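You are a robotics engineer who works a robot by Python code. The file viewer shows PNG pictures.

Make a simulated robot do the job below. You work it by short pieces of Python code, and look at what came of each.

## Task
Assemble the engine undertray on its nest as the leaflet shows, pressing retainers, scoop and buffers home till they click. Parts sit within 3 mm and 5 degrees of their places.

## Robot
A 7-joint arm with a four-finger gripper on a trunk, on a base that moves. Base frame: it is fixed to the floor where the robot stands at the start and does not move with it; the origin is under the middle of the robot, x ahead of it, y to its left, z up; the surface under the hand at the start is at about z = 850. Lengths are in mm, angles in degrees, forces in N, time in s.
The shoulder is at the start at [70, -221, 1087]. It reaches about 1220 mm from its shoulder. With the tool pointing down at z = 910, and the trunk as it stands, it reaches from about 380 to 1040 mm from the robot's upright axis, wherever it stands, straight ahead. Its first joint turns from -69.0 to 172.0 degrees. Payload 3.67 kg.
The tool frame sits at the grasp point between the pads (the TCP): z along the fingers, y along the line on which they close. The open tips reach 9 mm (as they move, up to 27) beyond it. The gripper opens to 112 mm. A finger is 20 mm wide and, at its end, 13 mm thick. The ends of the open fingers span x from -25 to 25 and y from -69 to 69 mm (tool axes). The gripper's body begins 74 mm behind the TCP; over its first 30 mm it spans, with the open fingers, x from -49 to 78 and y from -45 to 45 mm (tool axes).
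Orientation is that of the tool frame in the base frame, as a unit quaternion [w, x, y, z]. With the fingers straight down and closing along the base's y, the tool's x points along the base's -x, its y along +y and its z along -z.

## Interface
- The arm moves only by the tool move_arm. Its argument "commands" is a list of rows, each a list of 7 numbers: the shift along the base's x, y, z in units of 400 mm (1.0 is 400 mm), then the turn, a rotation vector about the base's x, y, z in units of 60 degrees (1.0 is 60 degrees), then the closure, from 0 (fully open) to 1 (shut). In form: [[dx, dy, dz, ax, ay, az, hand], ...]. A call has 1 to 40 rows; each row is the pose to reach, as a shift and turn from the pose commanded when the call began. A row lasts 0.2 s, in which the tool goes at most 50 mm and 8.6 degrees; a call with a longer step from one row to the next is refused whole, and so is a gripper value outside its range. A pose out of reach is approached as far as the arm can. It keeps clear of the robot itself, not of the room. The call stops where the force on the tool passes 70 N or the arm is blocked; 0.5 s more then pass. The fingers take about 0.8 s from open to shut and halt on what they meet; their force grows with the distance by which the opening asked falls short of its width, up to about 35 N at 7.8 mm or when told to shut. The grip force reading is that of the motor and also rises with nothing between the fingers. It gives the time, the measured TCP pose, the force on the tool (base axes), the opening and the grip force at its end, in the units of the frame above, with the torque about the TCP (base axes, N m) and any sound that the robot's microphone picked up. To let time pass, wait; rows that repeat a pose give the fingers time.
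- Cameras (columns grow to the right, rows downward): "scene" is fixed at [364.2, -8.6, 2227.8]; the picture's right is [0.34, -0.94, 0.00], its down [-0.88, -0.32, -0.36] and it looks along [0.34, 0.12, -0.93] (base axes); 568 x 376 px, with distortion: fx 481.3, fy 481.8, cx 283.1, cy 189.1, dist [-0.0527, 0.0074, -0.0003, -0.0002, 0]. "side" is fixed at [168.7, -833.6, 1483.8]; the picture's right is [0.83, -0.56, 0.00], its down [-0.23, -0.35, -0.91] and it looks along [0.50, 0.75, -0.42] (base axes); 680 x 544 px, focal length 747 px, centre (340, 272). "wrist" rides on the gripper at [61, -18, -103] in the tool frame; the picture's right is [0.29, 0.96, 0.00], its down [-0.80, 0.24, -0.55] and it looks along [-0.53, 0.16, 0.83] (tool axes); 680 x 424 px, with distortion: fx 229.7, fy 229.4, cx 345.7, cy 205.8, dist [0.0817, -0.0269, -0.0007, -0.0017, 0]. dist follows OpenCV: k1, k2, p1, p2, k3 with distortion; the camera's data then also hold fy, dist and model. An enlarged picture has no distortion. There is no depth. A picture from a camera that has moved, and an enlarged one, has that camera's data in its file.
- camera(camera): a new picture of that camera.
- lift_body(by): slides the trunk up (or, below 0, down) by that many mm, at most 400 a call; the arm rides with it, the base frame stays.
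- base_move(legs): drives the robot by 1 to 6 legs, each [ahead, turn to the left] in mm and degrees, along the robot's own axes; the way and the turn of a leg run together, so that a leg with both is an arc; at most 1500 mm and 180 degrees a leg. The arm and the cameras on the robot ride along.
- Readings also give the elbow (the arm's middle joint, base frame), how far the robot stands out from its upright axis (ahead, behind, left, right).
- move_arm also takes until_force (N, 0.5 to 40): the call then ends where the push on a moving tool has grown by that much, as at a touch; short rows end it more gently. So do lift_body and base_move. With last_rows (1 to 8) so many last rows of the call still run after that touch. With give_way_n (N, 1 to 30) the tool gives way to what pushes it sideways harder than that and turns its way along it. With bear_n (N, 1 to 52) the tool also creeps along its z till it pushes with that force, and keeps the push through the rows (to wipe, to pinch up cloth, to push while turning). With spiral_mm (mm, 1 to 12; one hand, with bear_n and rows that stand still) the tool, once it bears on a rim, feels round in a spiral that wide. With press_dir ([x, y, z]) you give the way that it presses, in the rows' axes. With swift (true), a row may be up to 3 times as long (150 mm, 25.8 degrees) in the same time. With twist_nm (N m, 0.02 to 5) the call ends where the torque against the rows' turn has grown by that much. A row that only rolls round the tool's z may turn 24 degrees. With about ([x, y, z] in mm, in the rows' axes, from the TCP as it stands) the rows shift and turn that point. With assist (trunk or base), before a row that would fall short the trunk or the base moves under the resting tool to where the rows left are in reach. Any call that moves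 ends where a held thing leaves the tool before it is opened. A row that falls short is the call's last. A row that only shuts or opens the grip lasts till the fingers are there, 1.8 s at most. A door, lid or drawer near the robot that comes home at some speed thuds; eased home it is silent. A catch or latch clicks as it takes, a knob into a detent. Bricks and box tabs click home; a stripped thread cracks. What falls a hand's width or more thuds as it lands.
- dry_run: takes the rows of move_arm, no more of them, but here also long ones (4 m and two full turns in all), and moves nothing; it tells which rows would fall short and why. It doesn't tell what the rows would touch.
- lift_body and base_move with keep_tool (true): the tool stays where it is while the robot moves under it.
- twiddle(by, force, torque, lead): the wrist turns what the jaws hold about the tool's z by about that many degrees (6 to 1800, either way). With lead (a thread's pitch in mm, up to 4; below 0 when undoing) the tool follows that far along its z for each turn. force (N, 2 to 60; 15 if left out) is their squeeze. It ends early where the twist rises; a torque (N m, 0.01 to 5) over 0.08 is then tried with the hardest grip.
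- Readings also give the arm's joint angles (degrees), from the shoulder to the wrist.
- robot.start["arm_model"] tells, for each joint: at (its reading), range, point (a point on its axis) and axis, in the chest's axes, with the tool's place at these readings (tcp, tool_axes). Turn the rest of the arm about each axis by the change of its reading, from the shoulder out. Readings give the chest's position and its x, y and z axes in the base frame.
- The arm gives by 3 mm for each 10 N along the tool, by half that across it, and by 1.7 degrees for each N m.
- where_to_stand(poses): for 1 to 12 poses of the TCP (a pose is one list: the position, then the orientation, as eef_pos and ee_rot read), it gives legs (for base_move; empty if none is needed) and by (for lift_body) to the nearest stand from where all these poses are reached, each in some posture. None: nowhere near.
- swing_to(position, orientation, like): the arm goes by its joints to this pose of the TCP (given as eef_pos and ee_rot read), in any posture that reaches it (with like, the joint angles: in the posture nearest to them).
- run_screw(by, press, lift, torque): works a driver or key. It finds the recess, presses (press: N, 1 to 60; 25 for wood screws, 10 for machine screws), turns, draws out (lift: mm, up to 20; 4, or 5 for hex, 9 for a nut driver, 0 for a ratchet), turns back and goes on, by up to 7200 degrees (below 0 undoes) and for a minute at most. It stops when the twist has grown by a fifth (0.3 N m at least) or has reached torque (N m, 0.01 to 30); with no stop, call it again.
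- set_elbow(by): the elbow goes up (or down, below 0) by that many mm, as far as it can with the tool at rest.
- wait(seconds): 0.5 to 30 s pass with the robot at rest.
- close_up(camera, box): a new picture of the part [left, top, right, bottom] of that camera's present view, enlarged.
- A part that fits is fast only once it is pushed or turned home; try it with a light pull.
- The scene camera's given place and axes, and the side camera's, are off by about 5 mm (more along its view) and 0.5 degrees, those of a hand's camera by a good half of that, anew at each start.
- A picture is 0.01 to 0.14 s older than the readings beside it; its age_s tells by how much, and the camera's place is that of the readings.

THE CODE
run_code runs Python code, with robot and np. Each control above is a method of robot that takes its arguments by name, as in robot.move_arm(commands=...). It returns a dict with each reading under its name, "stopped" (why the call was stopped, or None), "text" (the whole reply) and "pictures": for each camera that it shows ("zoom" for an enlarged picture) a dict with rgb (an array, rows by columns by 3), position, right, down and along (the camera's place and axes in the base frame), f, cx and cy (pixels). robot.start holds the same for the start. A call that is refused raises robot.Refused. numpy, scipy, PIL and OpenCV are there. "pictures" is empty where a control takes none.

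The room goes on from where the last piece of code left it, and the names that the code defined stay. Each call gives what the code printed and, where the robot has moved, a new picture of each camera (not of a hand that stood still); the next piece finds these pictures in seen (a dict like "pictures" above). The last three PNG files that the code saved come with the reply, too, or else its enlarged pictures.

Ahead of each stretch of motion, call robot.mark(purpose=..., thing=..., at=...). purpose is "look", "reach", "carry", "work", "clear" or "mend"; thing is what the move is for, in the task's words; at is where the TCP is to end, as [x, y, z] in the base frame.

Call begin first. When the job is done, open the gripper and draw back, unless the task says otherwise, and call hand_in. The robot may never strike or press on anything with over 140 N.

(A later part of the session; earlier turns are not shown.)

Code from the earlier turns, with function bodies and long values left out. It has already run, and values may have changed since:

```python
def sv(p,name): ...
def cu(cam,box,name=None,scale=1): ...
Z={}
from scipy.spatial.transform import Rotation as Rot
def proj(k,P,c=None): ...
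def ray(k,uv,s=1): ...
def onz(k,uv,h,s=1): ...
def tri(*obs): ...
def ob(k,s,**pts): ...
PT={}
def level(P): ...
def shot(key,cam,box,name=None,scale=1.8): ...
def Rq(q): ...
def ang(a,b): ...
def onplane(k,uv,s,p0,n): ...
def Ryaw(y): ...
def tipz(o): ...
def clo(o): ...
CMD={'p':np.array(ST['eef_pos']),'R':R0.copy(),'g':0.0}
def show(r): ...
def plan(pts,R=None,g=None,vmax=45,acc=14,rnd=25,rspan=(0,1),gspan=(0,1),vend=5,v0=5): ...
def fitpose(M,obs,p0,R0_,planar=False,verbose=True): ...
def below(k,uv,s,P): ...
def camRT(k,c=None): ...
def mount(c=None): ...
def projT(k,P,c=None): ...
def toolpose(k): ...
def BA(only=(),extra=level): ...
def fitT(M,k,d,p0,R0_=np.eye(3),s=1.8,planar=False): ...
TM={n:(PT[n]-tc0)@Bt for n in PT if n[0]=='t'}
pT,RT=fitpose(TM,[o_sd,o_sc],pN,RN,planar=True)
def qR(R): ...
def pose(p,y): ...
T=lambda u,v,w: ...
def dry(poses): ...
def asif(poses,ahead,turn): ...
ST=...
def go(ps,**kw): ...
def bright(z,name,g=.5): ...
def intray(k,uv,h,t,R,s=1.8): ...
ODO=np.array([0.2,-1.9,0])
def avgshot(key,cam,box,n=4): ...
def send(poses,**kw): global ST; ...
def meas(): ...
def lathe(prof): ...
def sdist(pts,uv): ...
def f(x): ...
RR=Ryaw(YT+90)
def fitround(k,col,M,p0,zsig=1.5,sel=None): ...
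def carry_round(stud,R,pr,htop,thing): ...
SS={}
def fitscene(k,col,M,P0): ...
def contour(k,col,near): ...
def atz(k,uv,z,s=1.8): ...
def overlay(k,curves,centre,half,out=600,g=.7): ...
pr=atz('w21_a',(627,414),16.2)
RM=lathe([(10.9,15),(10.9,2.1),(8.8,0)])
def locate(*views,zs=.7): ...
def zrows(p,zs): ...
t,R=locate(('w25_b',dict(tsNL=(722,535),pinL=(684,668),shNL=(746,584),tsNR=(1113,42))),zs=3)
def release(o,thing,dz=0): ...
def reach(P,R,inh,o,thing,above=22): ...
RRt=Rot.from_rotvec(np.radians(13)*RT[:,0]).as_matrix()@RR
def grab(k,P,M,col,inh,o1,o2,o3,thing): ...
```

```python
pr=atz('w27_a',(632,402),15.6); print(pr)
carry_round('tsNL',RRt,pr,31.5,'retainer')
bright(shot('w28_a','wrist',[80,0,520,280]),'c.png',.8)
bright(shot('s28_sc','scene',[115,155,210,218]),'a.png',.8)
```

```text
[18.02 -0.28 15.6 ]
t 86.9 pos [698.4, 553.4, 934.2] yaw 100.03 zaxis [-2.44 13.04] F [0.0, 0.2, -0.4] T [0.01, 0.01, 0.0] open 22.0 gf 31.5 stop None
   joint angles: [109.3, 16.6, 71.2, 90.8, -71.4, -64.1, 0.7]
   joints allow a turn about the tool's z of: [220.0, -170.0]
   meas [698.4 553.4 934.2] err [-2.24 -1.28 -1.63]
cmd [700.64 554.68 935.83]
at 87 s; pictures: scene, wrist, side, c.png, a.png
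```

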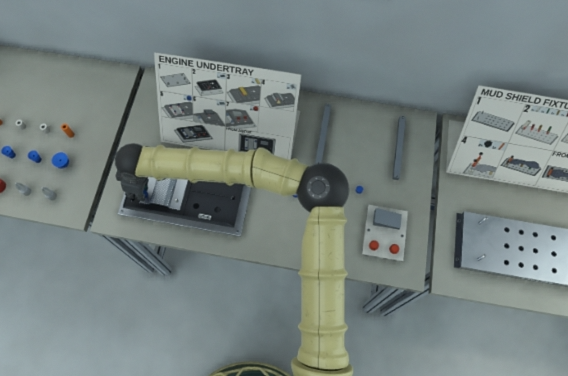

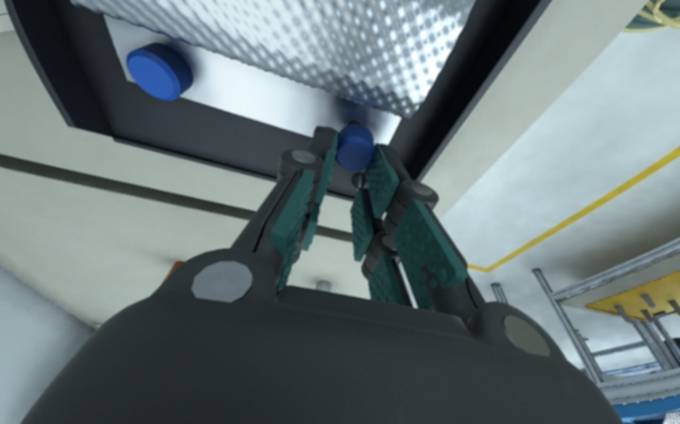

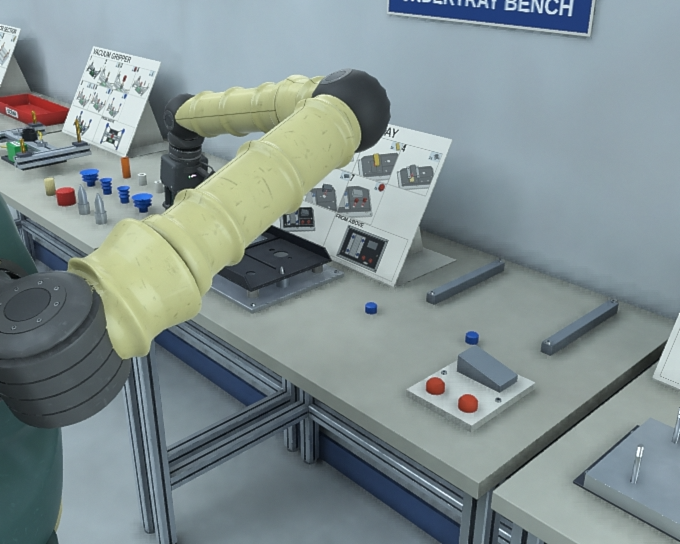

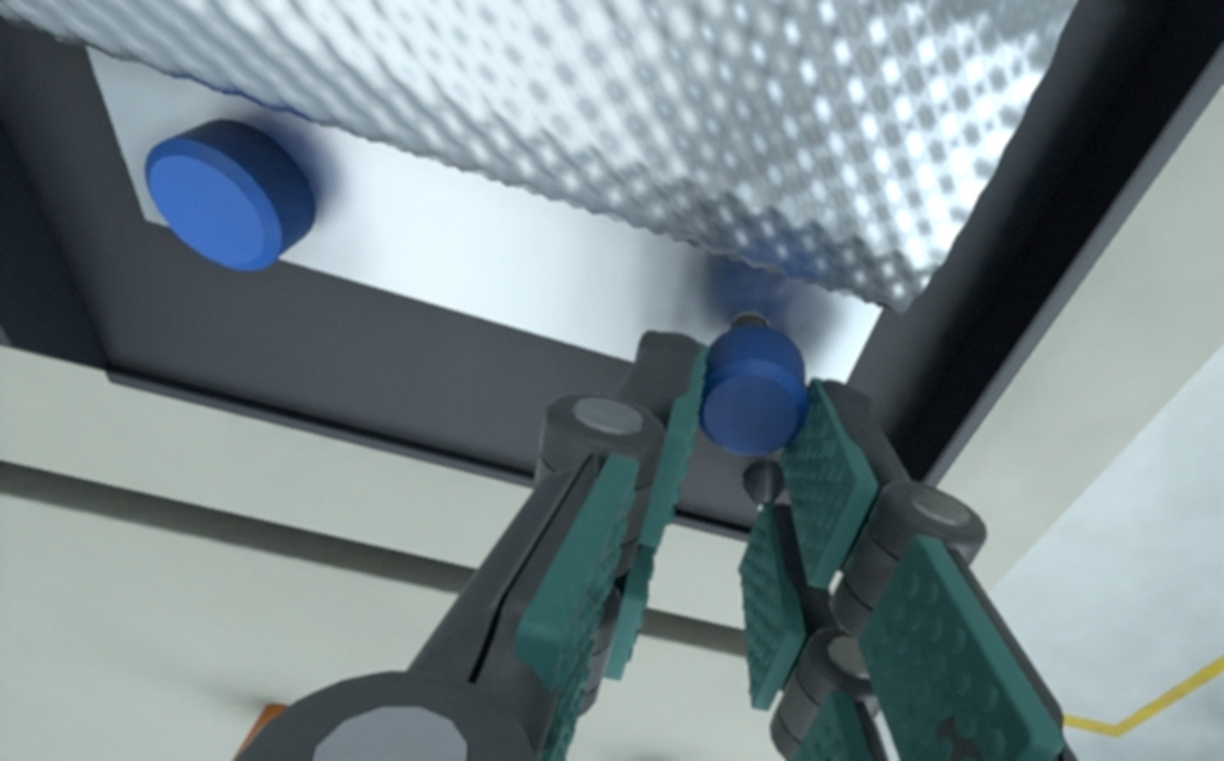

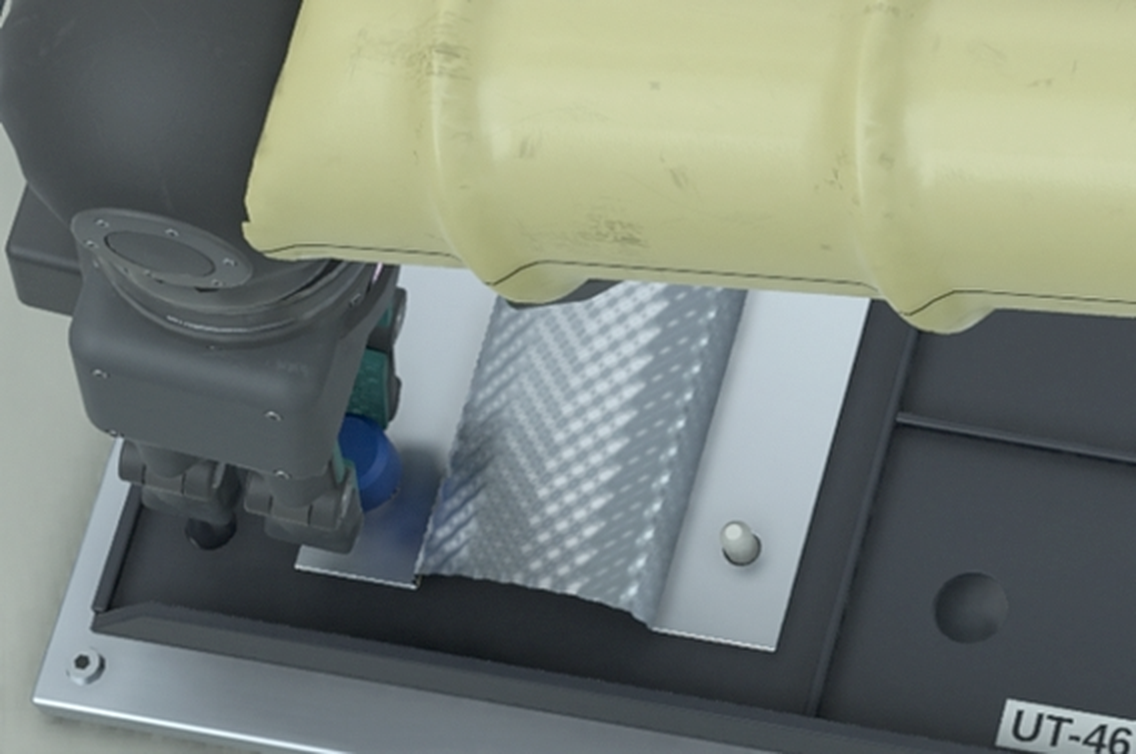

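```python
for n in ['FL','FR','NL','NR']: TM['r'+n]=np.r_[TM['ts'+n][:2],17.2]; TM['h'+n]=np.r_[TM['ts'+n][:2],1.5]
t,R=locate(('w28_a',dict(rFL=(206,211),shFL=(145,220),pinL=(768,503),hNL=(749,334))))
P=t+R@pr; e1=(P-pT)@RT-TM['tsNL']; e2=(fitscene('s28_sc','b',RM,P)-pT)@RT-SS['tsNL']-((onz('s28_sc',(735,529),pT[2]+12.2,2)-pT)@RT-SS['tsNR']); print(e1,e2)
def press_on(e,dz,thing,over=3,uf=9):
    e=RT@np.r_[e[:2],0]; seat=CMD['p']+e+[0,0,-dz]
    robot.mark(purpose='work',thing=thing,at=list(seat))
    r=send(plan([CMD['p']+e+[0,0,-1.5],seat+[0,0,-over]],vmax=2.5,acc=1,rnd=1,v0=1.5,vend=1.5),until_force=uf)
    print('above seat',CMD['p'][2]-seat[2]); return r,seat
def firm_and_pull():
    p=CMD['p'].copy()
    send(zrows(p,[-2,-4,-6,-6])); send(zrows(p,[-2,1,2,2,2]))
if np.linalg.norm((e1-e2)[:2])<2.2:
    r,seat=press_on(-(0.65*e1+0.35*e2),e1[2]+12.2-17.2,'retainer',over=3,uf=6)
    if 'snap' in r['text'] and r['stopped']: firm_and_pull()
```

```text
locate: res [ 1.2  0.5 -0.3 -1.  -0.7  3.6 -0.4 -1.2] dx [ 0.43  1.83 -0.31  0.    0.04 -0.05]
scene inliers 0.42
[-1.98  1.52 17.27] [-2.76  1.87 17.27]
t 88.7 pos [702.4, 553.2, 921.6] yaw 99.94 zaxis [-2.43 13.03] F [-1.0, 1.0, 3.9] T [-0.02, 0.05, -0.02] open 22.0 gf 30.9 stop None
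   joint angles: [108.7, 16.7, 70.4, 90.8, -71.7, -63.1, 0.5]
   joints allow a turn about the tool's z of: [220.0, -170.0]
   heard: snap
   meas [702.4 553.2 921.6] err [-0.73 -0.26  1.04]
above seat -3.0
at 89 s; pictures: scene, wrist, side
```

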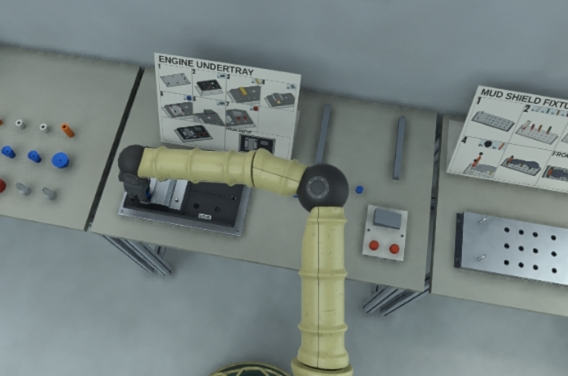

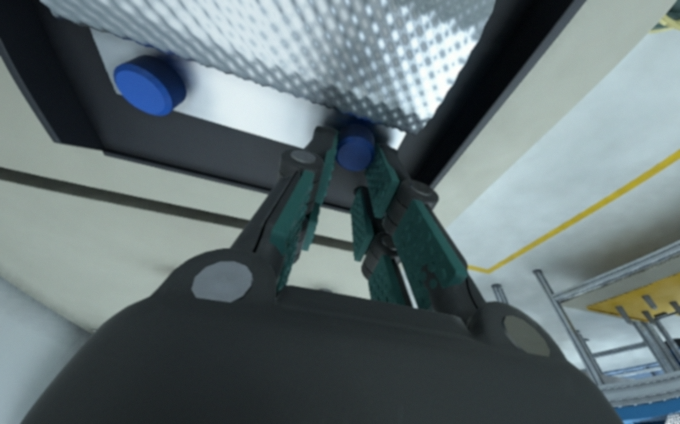

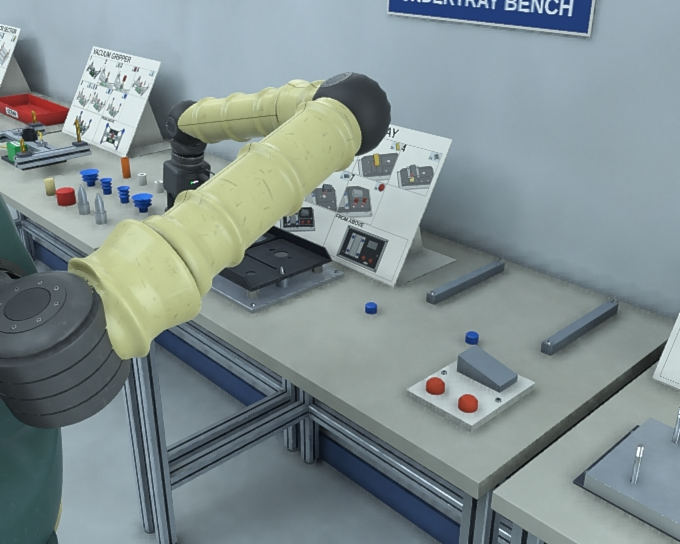

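```python
p=CMD['p']+[0,0,2.2]
send(zrows(p,[-4,-6,-6])); r=send(zrows(p,[-2,1,2,2,2]))
def meanF(r): return r.get('mean force',r['ft_force'])
print(meanF(r))
if meanF(r)[2]<-1:
    release(32,'retainer',-2)
    CMD['p']=CMD['p']+[0,-.3,-1.4]
    reach(PT['r1'],RR,[-15.5,0,17.0],38,'retainer')
    shot('w29_a','wrist',[240,100,440,260],'c.png')
    bright(shot('s29_sc','scene',[125,150,220,213]),'a.png',.8)
```

```text
t 89.4 pos [702.4, 553.2, 921.6] yaw 100.03 zaxis [-2.44 13.04] F [-1.4, 4.4, 12.9] T [-0.11, 0.07, -0.01] open 22.0 gf 31.3 stop None
   joint angles: [108.8, 16.7, 70.3, 90.8, -71.7, -62.9, 0.4]
   joints allow a turn about the tool's z of: [220.0, -170.0]
   meas [702.4 553.2 921.6] err [-0.73 -0.26  4.84]
t 90.5 pos [702.5, 553.9, 923.1] yaw 99.85 zaxis [-2.59 13.18] F [-4.1, 2.0, -5.1] T [0.12, 0.16, -0.06] open 22.0 gf 30.6 stop None
   mean force: [-4.25, 1.67, -4.16]
   joint angles: [108.5, 16.9, 70.8, 90.8, -71.8, -63.3, 0.4]
   joints allow a turn about the tool's z of: [220.0, -170.0]
   meas [702.5 553.9 923.1] err [-0.63  0.44 -1.66]
[-4.25, 1.67, -4.16]
t 91.4 pos [704.1, 553.6, 920.1] yaw 99.81 zaxis [-2.15 12.82] F [-0.2, 0.1, -0.2] T [-0.02, 0.0, 0.02] open 31.9 gf 0.0 stop None
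   joint angles: [108.6, 16.7, 70.5, 90.7, -72.1, -63.4, 0.6]
   joints allow a turn about the tool's z of: [220.0, -170.0]
   meas [704.1 553.6 920.1] err [ 0.97  0.14 -2.66]
t 95.7 pos [876.3, 115.5, 903.6] yaw 99.82 zaxis [0.15 0.18] F [-0.2, 0.4, -0.2] T [0.0, -0.04, -0.01] open 37.9 gf 0.1 stop None
   joint angles: [118.0, 58.6, 58.9, 110.2, -78.9, -78.8, -21.5]
   joints allow a turn about the tool's z of: [190.0, -150.0]
   meas [876.3 115.5 903.6] err [-1.18  2.32 -0.02]
cmd [877.48 113.18 903.62]
elbow [743.2, -341.4, 1210.8]
at 96 s; pictures: scene, wrist, side, c.png, a.png
```

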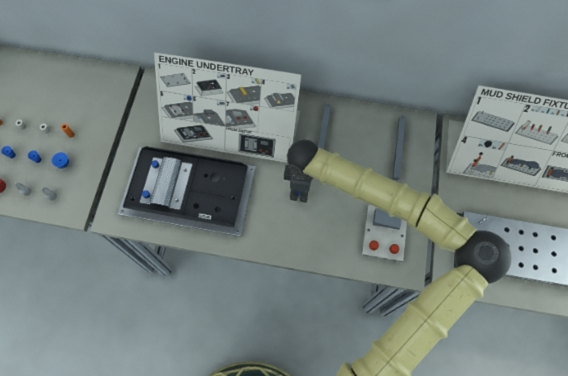

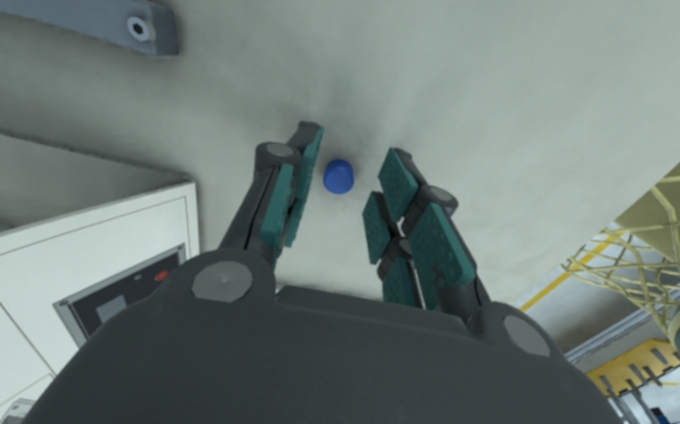

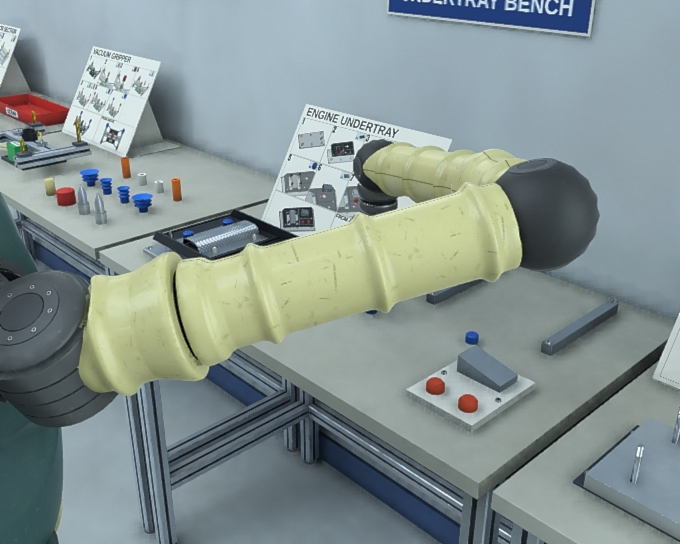

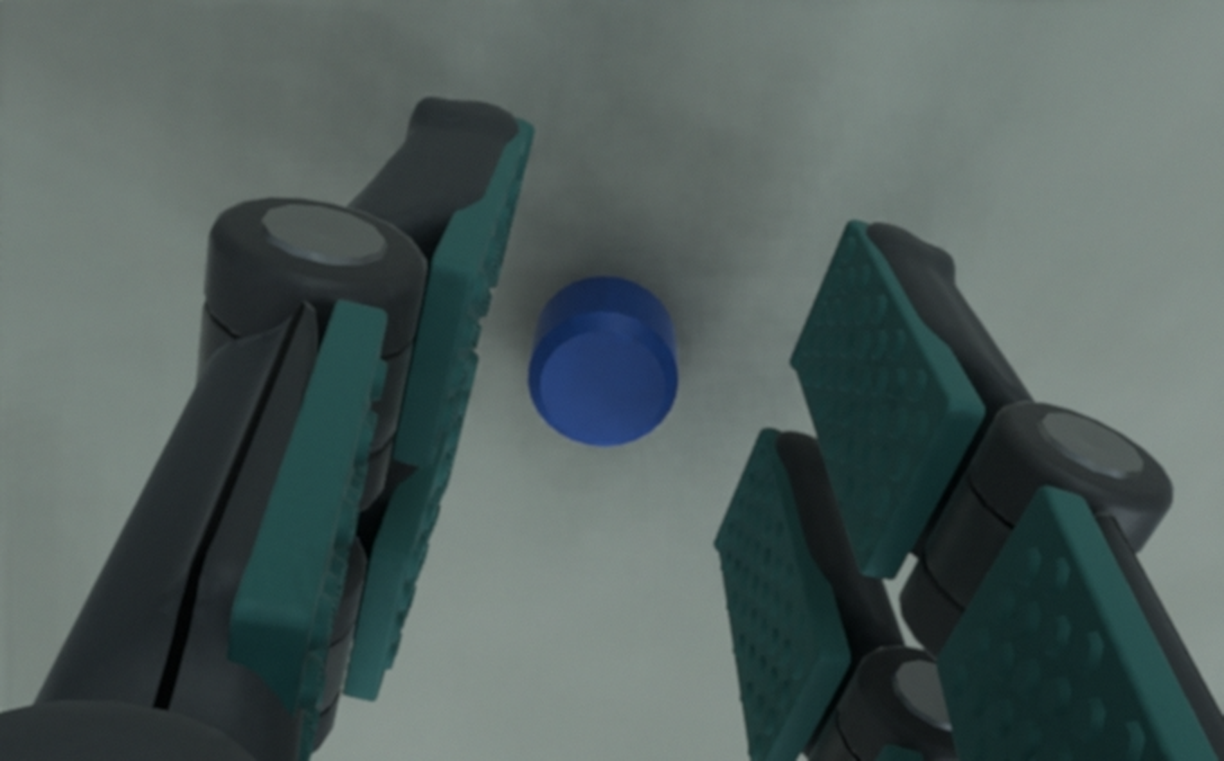

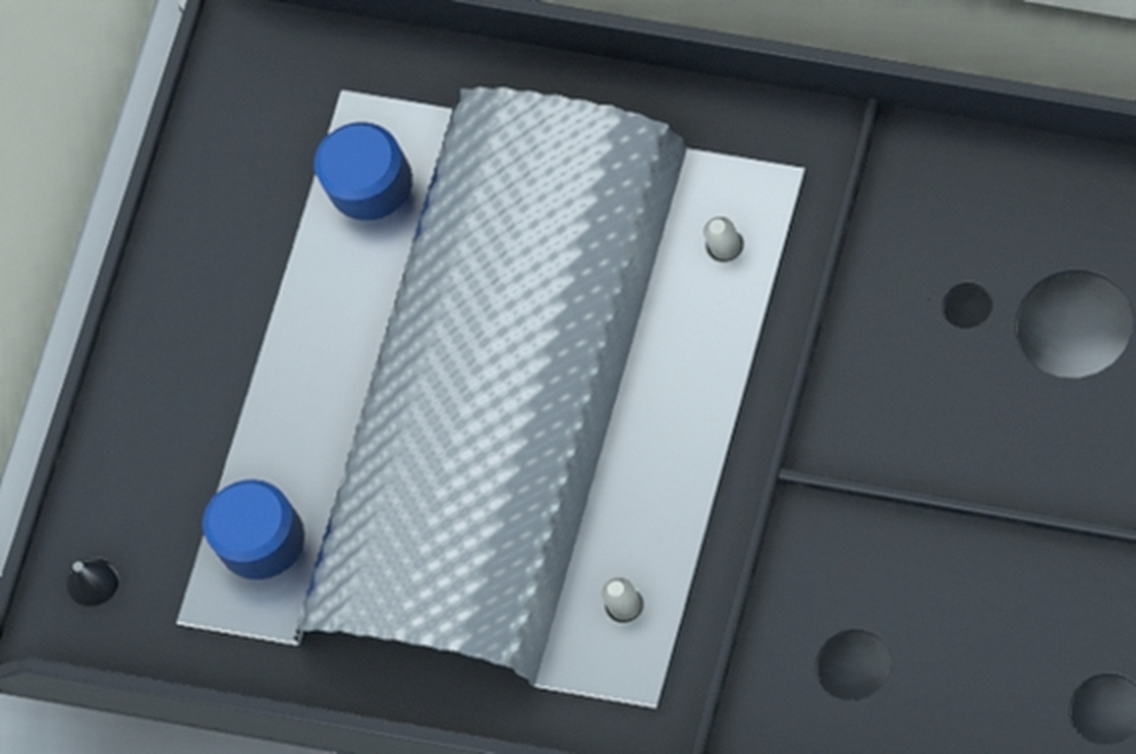

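```python
ODO=np.array([0.2,-0.5,0])
grab('w29_a',PT['r1'],RM,'b',[-15.5,0,16.8],32,22,12.5,'retainer')
shot('w30_a','wrist',[240,100,440,260],'c.png')
pr=fitround('w30_a','b',RM,np.array([-15.5,0,16.8]),zsig=.5)
```

```text
expected [-11.58  -0.98  39.83]
top centre in tool [-12.54  -1.    40.04] inliers 0.90
t 97.8 pos [879.6, 109.4, 879.8] yaw 99.82 zaxis [-0.1   0.24] F [-0.9, -0.5, 1.0] T [0.02, -0.02, 0.02] open 21.5 gf 28.2 stop None
   mean force: [0.3, -0.4, 0.66]
   joint angles: [116.0, 59.0, 58.7, 110.0, -80.3, -77.5, -21.8]
   joints allow a turn about the tool's z of: [190.0, -150.0]
   meas [879.6 109.4 879.8] err [ 0.62 -1.1  -0.57]
cmd [878.98 110.5  880.37]
top centre in tool [-17.54  -0.07  16.91] inliers 0.48
at 98 s; pictures: scene, wrist, side, c.png
```

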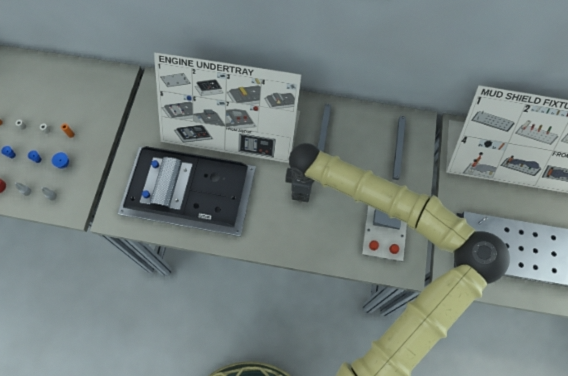

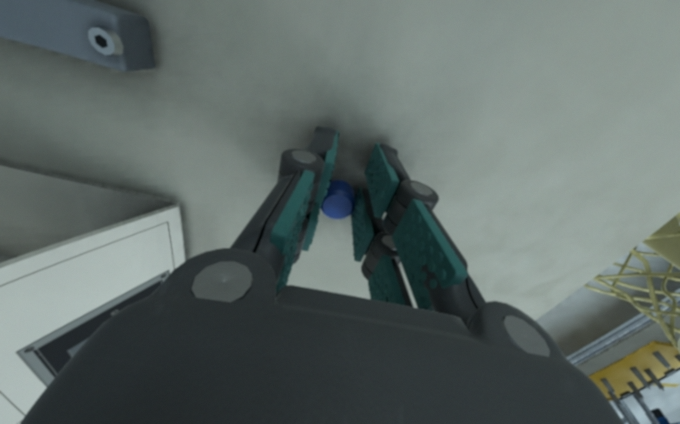

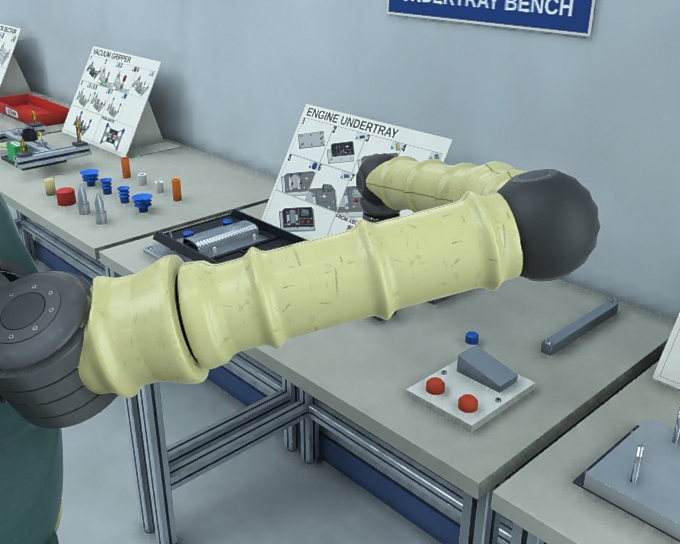

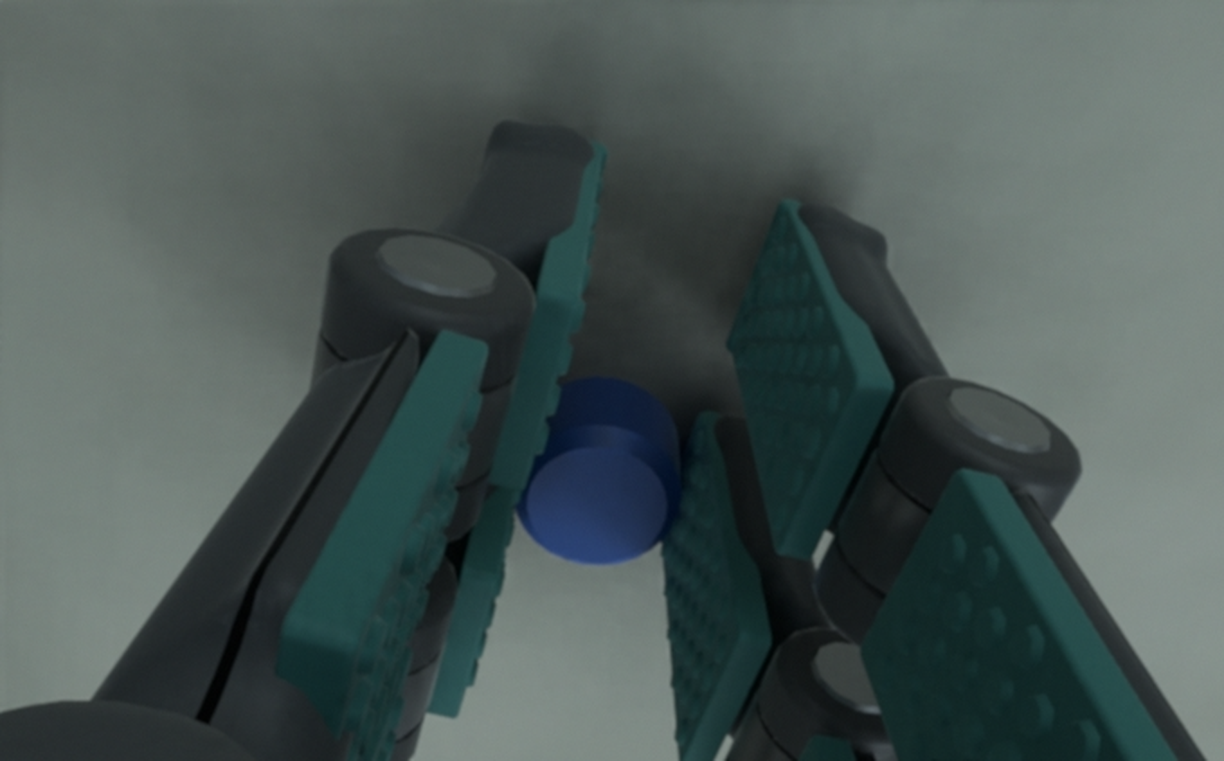

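```python
print(toolpose('w30_a')[0]); pr=atz('w30_a',(597,506),16.1); print(pr)
carry_round('tsFR',RR,pr,31.5,'retainer')
bright(shot('w31_a','wrist',[190,0,630,280]),'c.png',.8)
bright(shot('s31_sc','scene',[135,145,230,208]),'a.png',.8)
```

```text
[876.4  111.26 880.91]
[-16.74  -0.06  16.1 ]
t 101.2 pos [820.5, 447.3, 932.7] yaw 99.82 zaxis [-0.1   0.24] F [0.3, 0.6, 0.0] T [0.0, -0.02, 0.03] open 21.5 gf 28.0 stop None
   joint angles: [110.5, 23.1, 67.0, 86.2, -69.7, -77.2, -11.1]
   joints allow a turn about the tool's z of: [230.0, -160.0]
   meas [820.5 447.3 932.7] err [ 0.15 -0.46  0.03]
cmd [820.35 447.76 932.67]
at 101 s; pictures: scene, wrist, side, c.png, a.png
```

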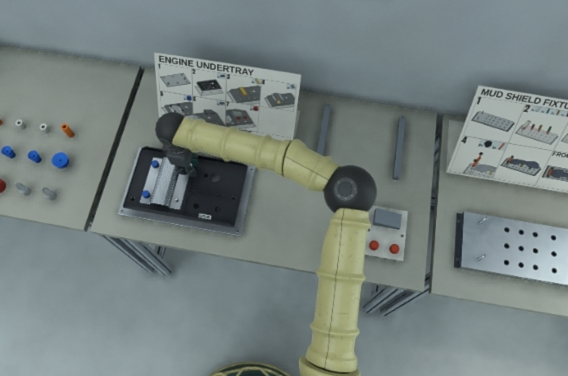

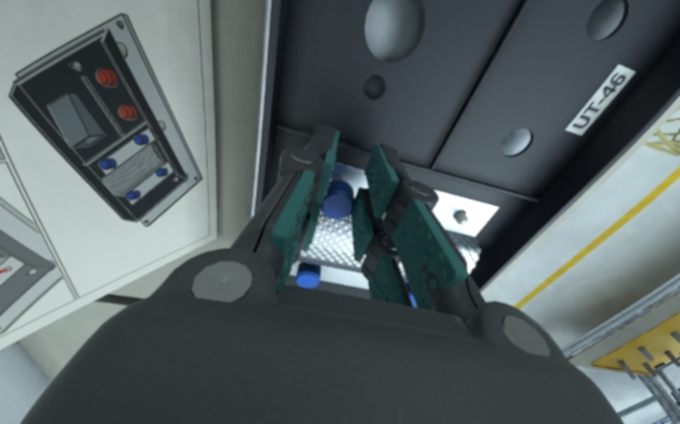

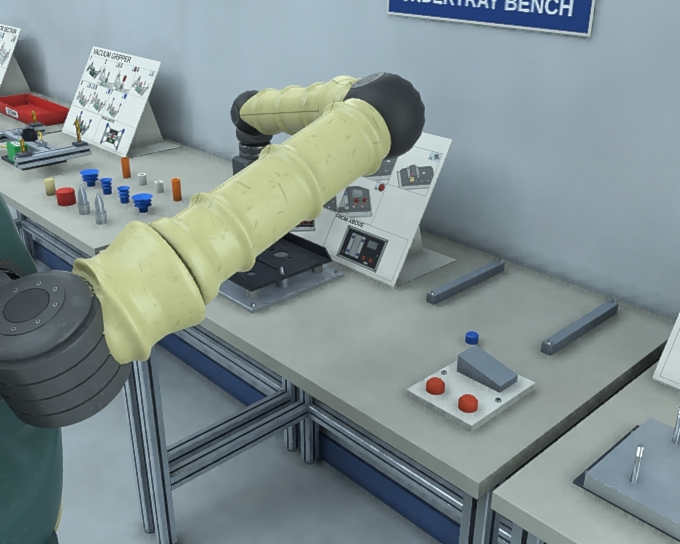

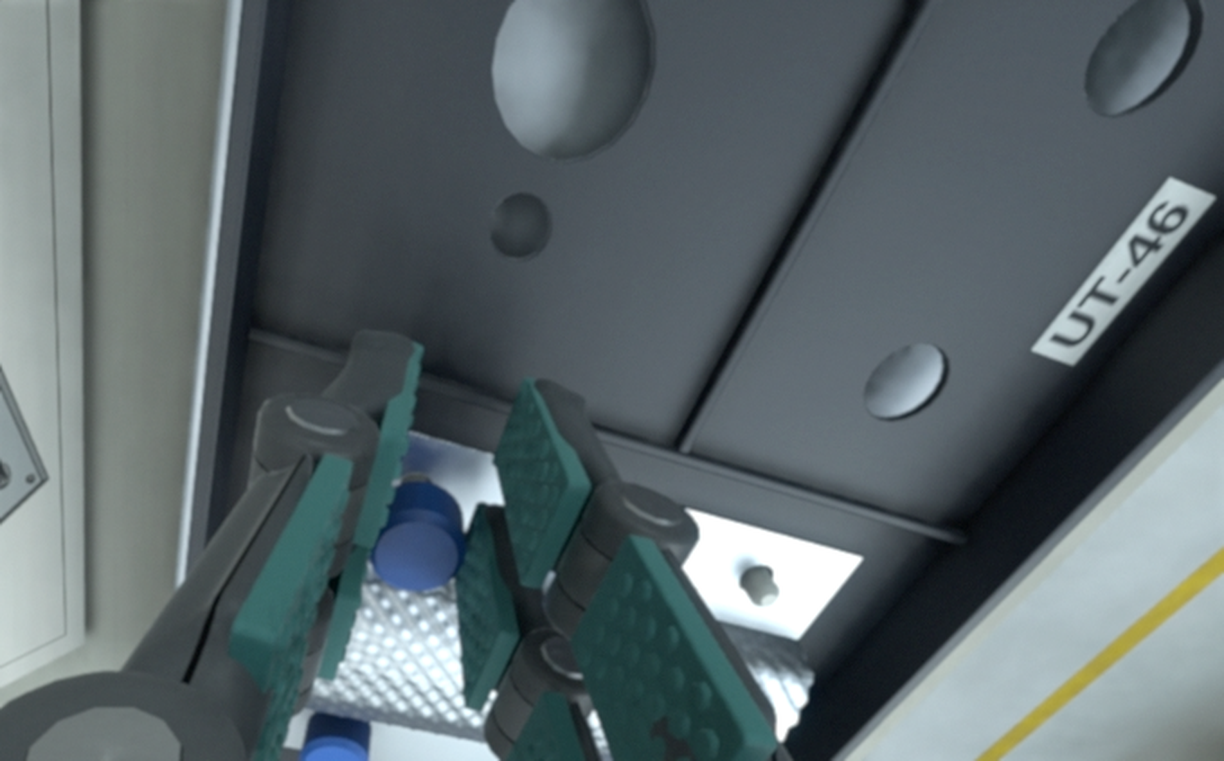

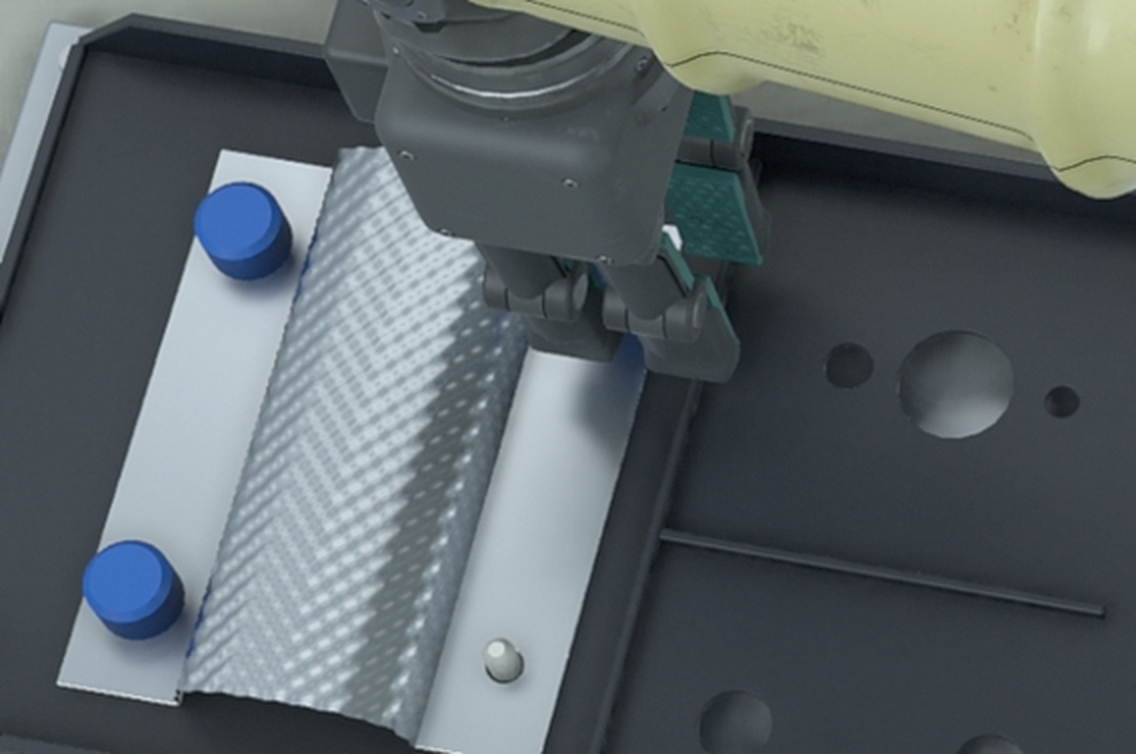

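```python
t,R=locate(('w31_a',dict(ta=(521,226),tb1=(906,382),tsNR=(768,597),shNR=(863,557),hFR=(414,490))))
print(atz('w31_a',(416,558),16.1))
e1=(t+R@pr-pT)@RT-TM['tsFR']; print(e1)
def seat_and_check(e1,dz,thing):
    e=RT@np.r_[-e1[:2],0]; seat=CMD['p']+e+[0,0,-dz]
    robot.mark(purpose='work',thing=thing,at=list(seat))
    r=send(plan([CMD['p']+e+[0,0,-1.5],seat+[0,0,-5.5]],vmax=2.5,acc=1,rnd=1,v0=1.5,vend=1.5),until_force=13)
    print('above seat',CMD['p'][2]-seat[2],r['eef_pos'][2]-seat[2])
    if 'heard' in r['text'] and abs(r['eef_pos'][2]-seat[2])<3:
        r=send(zrows(seat,[0,2,2.5,2.5,2.5])); return meanF(r)[2]<-1
    return False
if np.linalg.norm(e1[:2])<3 and seat_and_check(e1,e1[2]-5,'retainer'):
    release(32,'retainer',-2)
    reach(PT['r4'],RR,[-14.5,0,17.0],38,'retainer')
    shot('w32_a','wrist',[240,100,440,260],'c.png')
    bright(shot('s32_sc','scene',[125,150,220,213]),'a.png',.8)
```

```text
locate: res [-0.8  0.3  0.9 -0.4  0.5  1.8 -1.2 -0.7  0.6 -0.5] dx [-0.43 -0.76  0.19 -0.01  0.01  0.03]
[-16.99  -0.07  16.1 ]
[-1.22 -0.   20.01]
t 103.2 pos [820.5, 448.5, 918.1] yaw 99.82 zaxis [-0.03  0.32] F [0.6, -0.5, 7.3] T [0.09, -0.02, -0.05] open 21.5 gf 28.1 stop None
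   joint angles: [109.9, 22.9, 66.1, 86.3, -70.1, -75.9, -11.0]
   joints allow a turn about the tool's z of: [230.0, -160.0]
   heard: snap
   meas [820.5 448.5 918.1] err [-1.06  0.52  5.94]
above seat -5.5 0.4378291252133977
t 104.3 pos [822.4, 447.8, 919.5] yaw 99.82 zaxis [0.15 0.18] F [0.3, 0.6, -3.6] T [-0.02, -0.16, -0.06] open 21.5 gf 27.8 stop None
   mean force: [0.11, 0.65, -3.89]
   joint angles: [110.3, 22.8, 65.9, 86.4, -70.0, -76.0, -11.0]
   joints allow a turn about the tool's z of: [230.0, -160.0]
   meas [822.4 447.8 919.5] err [ 0.84 -0.18 -0.66]
t 105.1 pos [821.3, 447.7, 918.7] yaw 99.82 zaxis [0.15 0.18] F [0.1, 0.0, -0.2] T [-0.01, 0.02, 0.01] open 32.0 gf 0.0 stop None
   joint angles: [109.7, 23.1, 66.6, 86.5, -70.7, -76.4, -10.7]
   joints allow a turn about the tool's z of: [230.0, -160.0]
   meas [821.3 447.7 918.7] err [-0.26 -0.28  0.54]
t 109.1 pos [956.1, -66.7, 902.0] yaw 99.66 zaxis [ 0. -0.] F [-0.3, 0.1, -0.3] T [0.02, -0.01, -0.01] open 38.0 gf 0.0 stop None
   joint angles: [122.0, 74.4, 56.2, 104.8, -82.8, -85.2, -40.5]
   joints allow a turn about the tool's z of: [210.0, -130.0]
   meas [956.1 -66.7 902. ] err [ 0.24 -0.95 -1.48]
cmd [955.86 -65.75 903.48]
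elbow [677.4, -462.6, 1158.3]
at 109 s; pictures: scene, wrist, side, c.png, a.png
```

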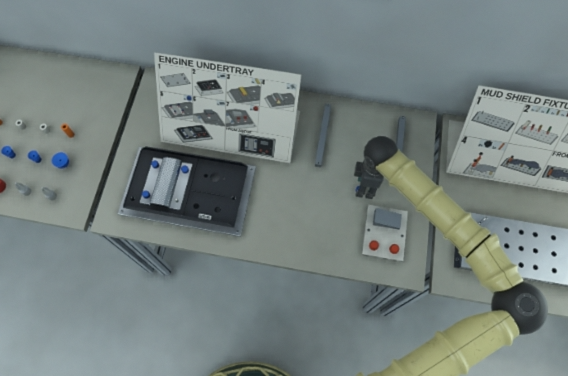

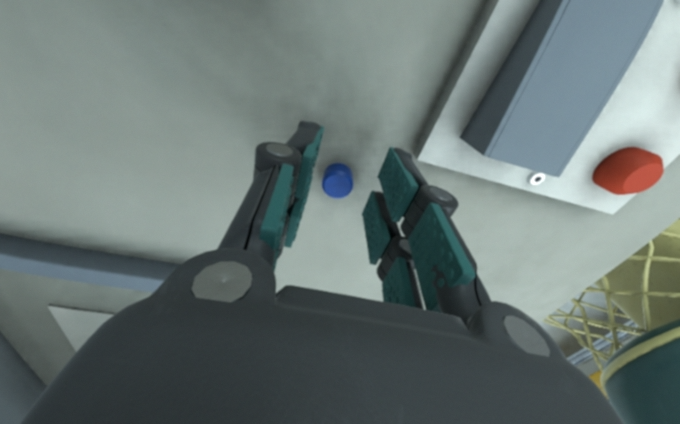

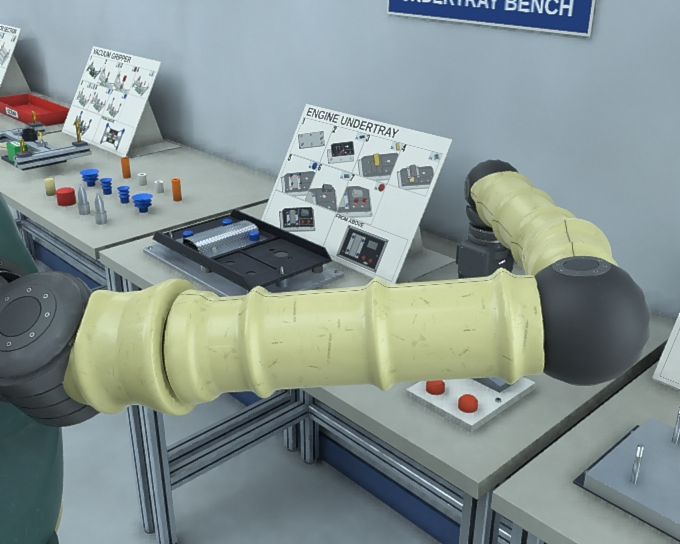

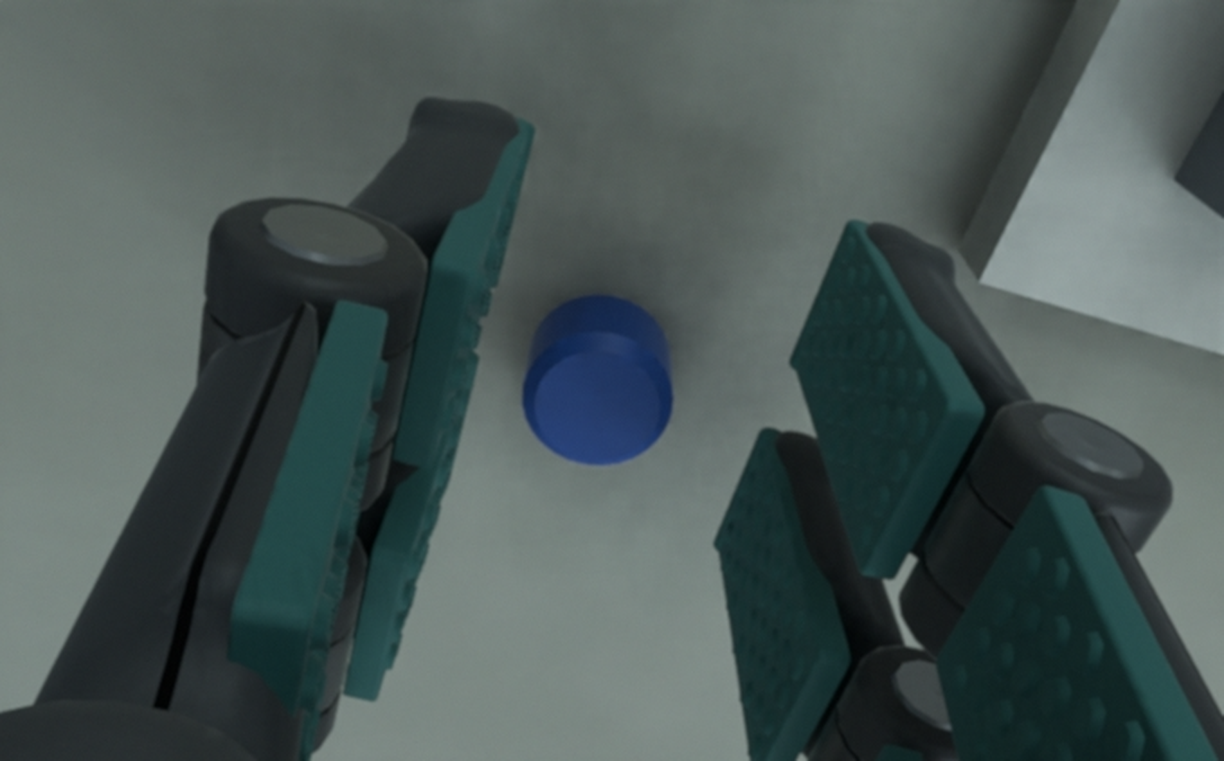

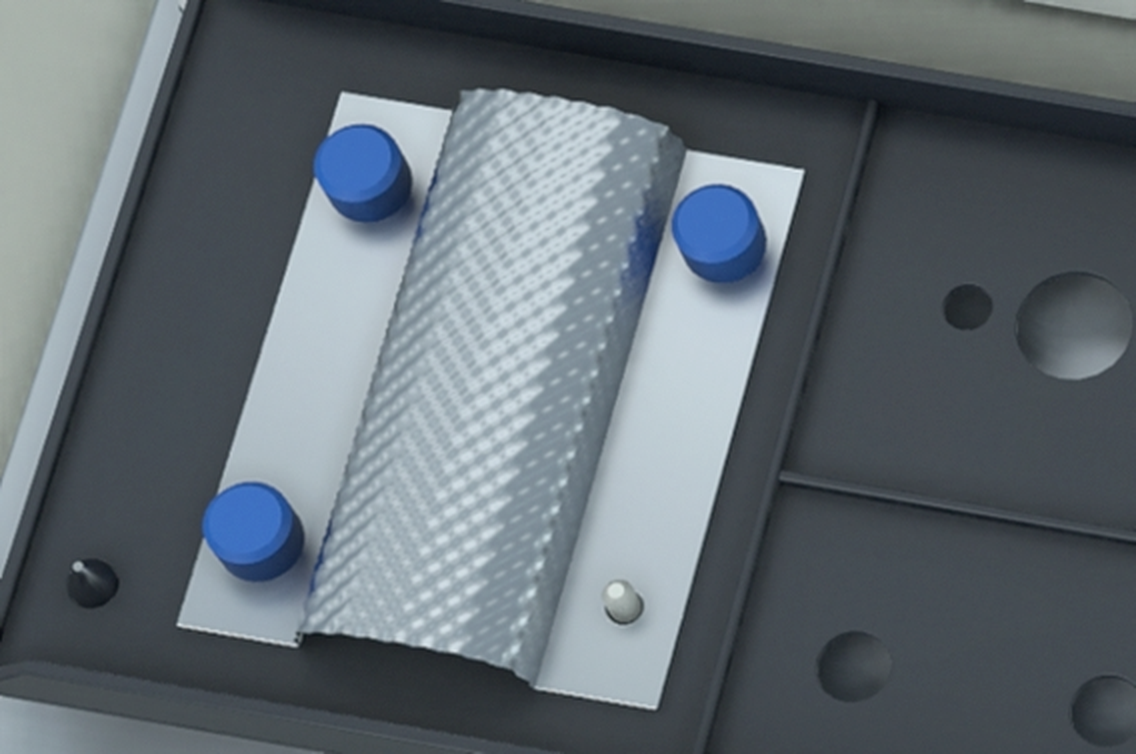

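```python
shot('w32_b','wrist',[410,0,680,230])
grab('w32_a',PT['r4'],RM,'b',[-15.5,0,16.8],32,22,12.5,'retainer')
shot('w33_a','wrist',[240,100,440,260],'b.png')
zin=np.mean([ST['eef_pos'][2]-865,toolpose('w33_a')[0][2]-865,16.8]); 
pr=fitround('w33_a','b',RM,np.array([-15.5,0,zin]),zsig=.4)
assert 20.5<ST['opening']<23 and ST['grasp_force']>20 and abs(pr[1])<1 and -21<pr[0]<-12
carry_round('tsNR',RR,pr,31.5,'retainer')
bright(shot('w34_a','wrist',[80,0,520,280]),'c.png',.8)
```

```text
expected [-14.78  -0.73  37.87]
top centre in tool [-14.8   -1.18  38.02] inliers 0.86
t 111.3 pos [956.8, -66.1, 883.2] yaw 99.65 zaxis [-0.18  0.15] F [-0.1, -0.1, -0.1] T [0.0, 0.03, 0.0] open 22.1 gf 31.4 stop None
   mean force: [-0.23, 0.0, 0.28]
   joint angles: [120.9, 74.1, 55.2, 104.4, -83.2, -83.3, -40.7]
   joints allow a turn about the tool's z of: [210.0, -130.0]
   meas [956.8 -66.1 883.2] err [-0.34  0.09  0.95]
cmd [957.14 -66.19 882.25]
top centre in tool [-12.75  -0.72  17.63] inliers 0.44
t 115.5 pos [720.2, 433.2, 937.0] yaw 99.66 zaxis [-0.01  0.16] F [-0.4, 0.1, -0.1] T [0.01, 0.03, 0.0] open 22.1 gf 31.6 stop None
   joint angles: [113.5, 23.7, 67.6, 99.1, -70.1, -75.0, 0.4]
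   joints allow a turn about the tool's z of: [220.0, -170.0]
   meas [720.2 433.2 937. ] err [-0.81 -1.22  2.8 ]
cmd [721.01 434.42 934.2 ]
at 116 s; pictures: scene, wrist, side, b.png, c.png
```

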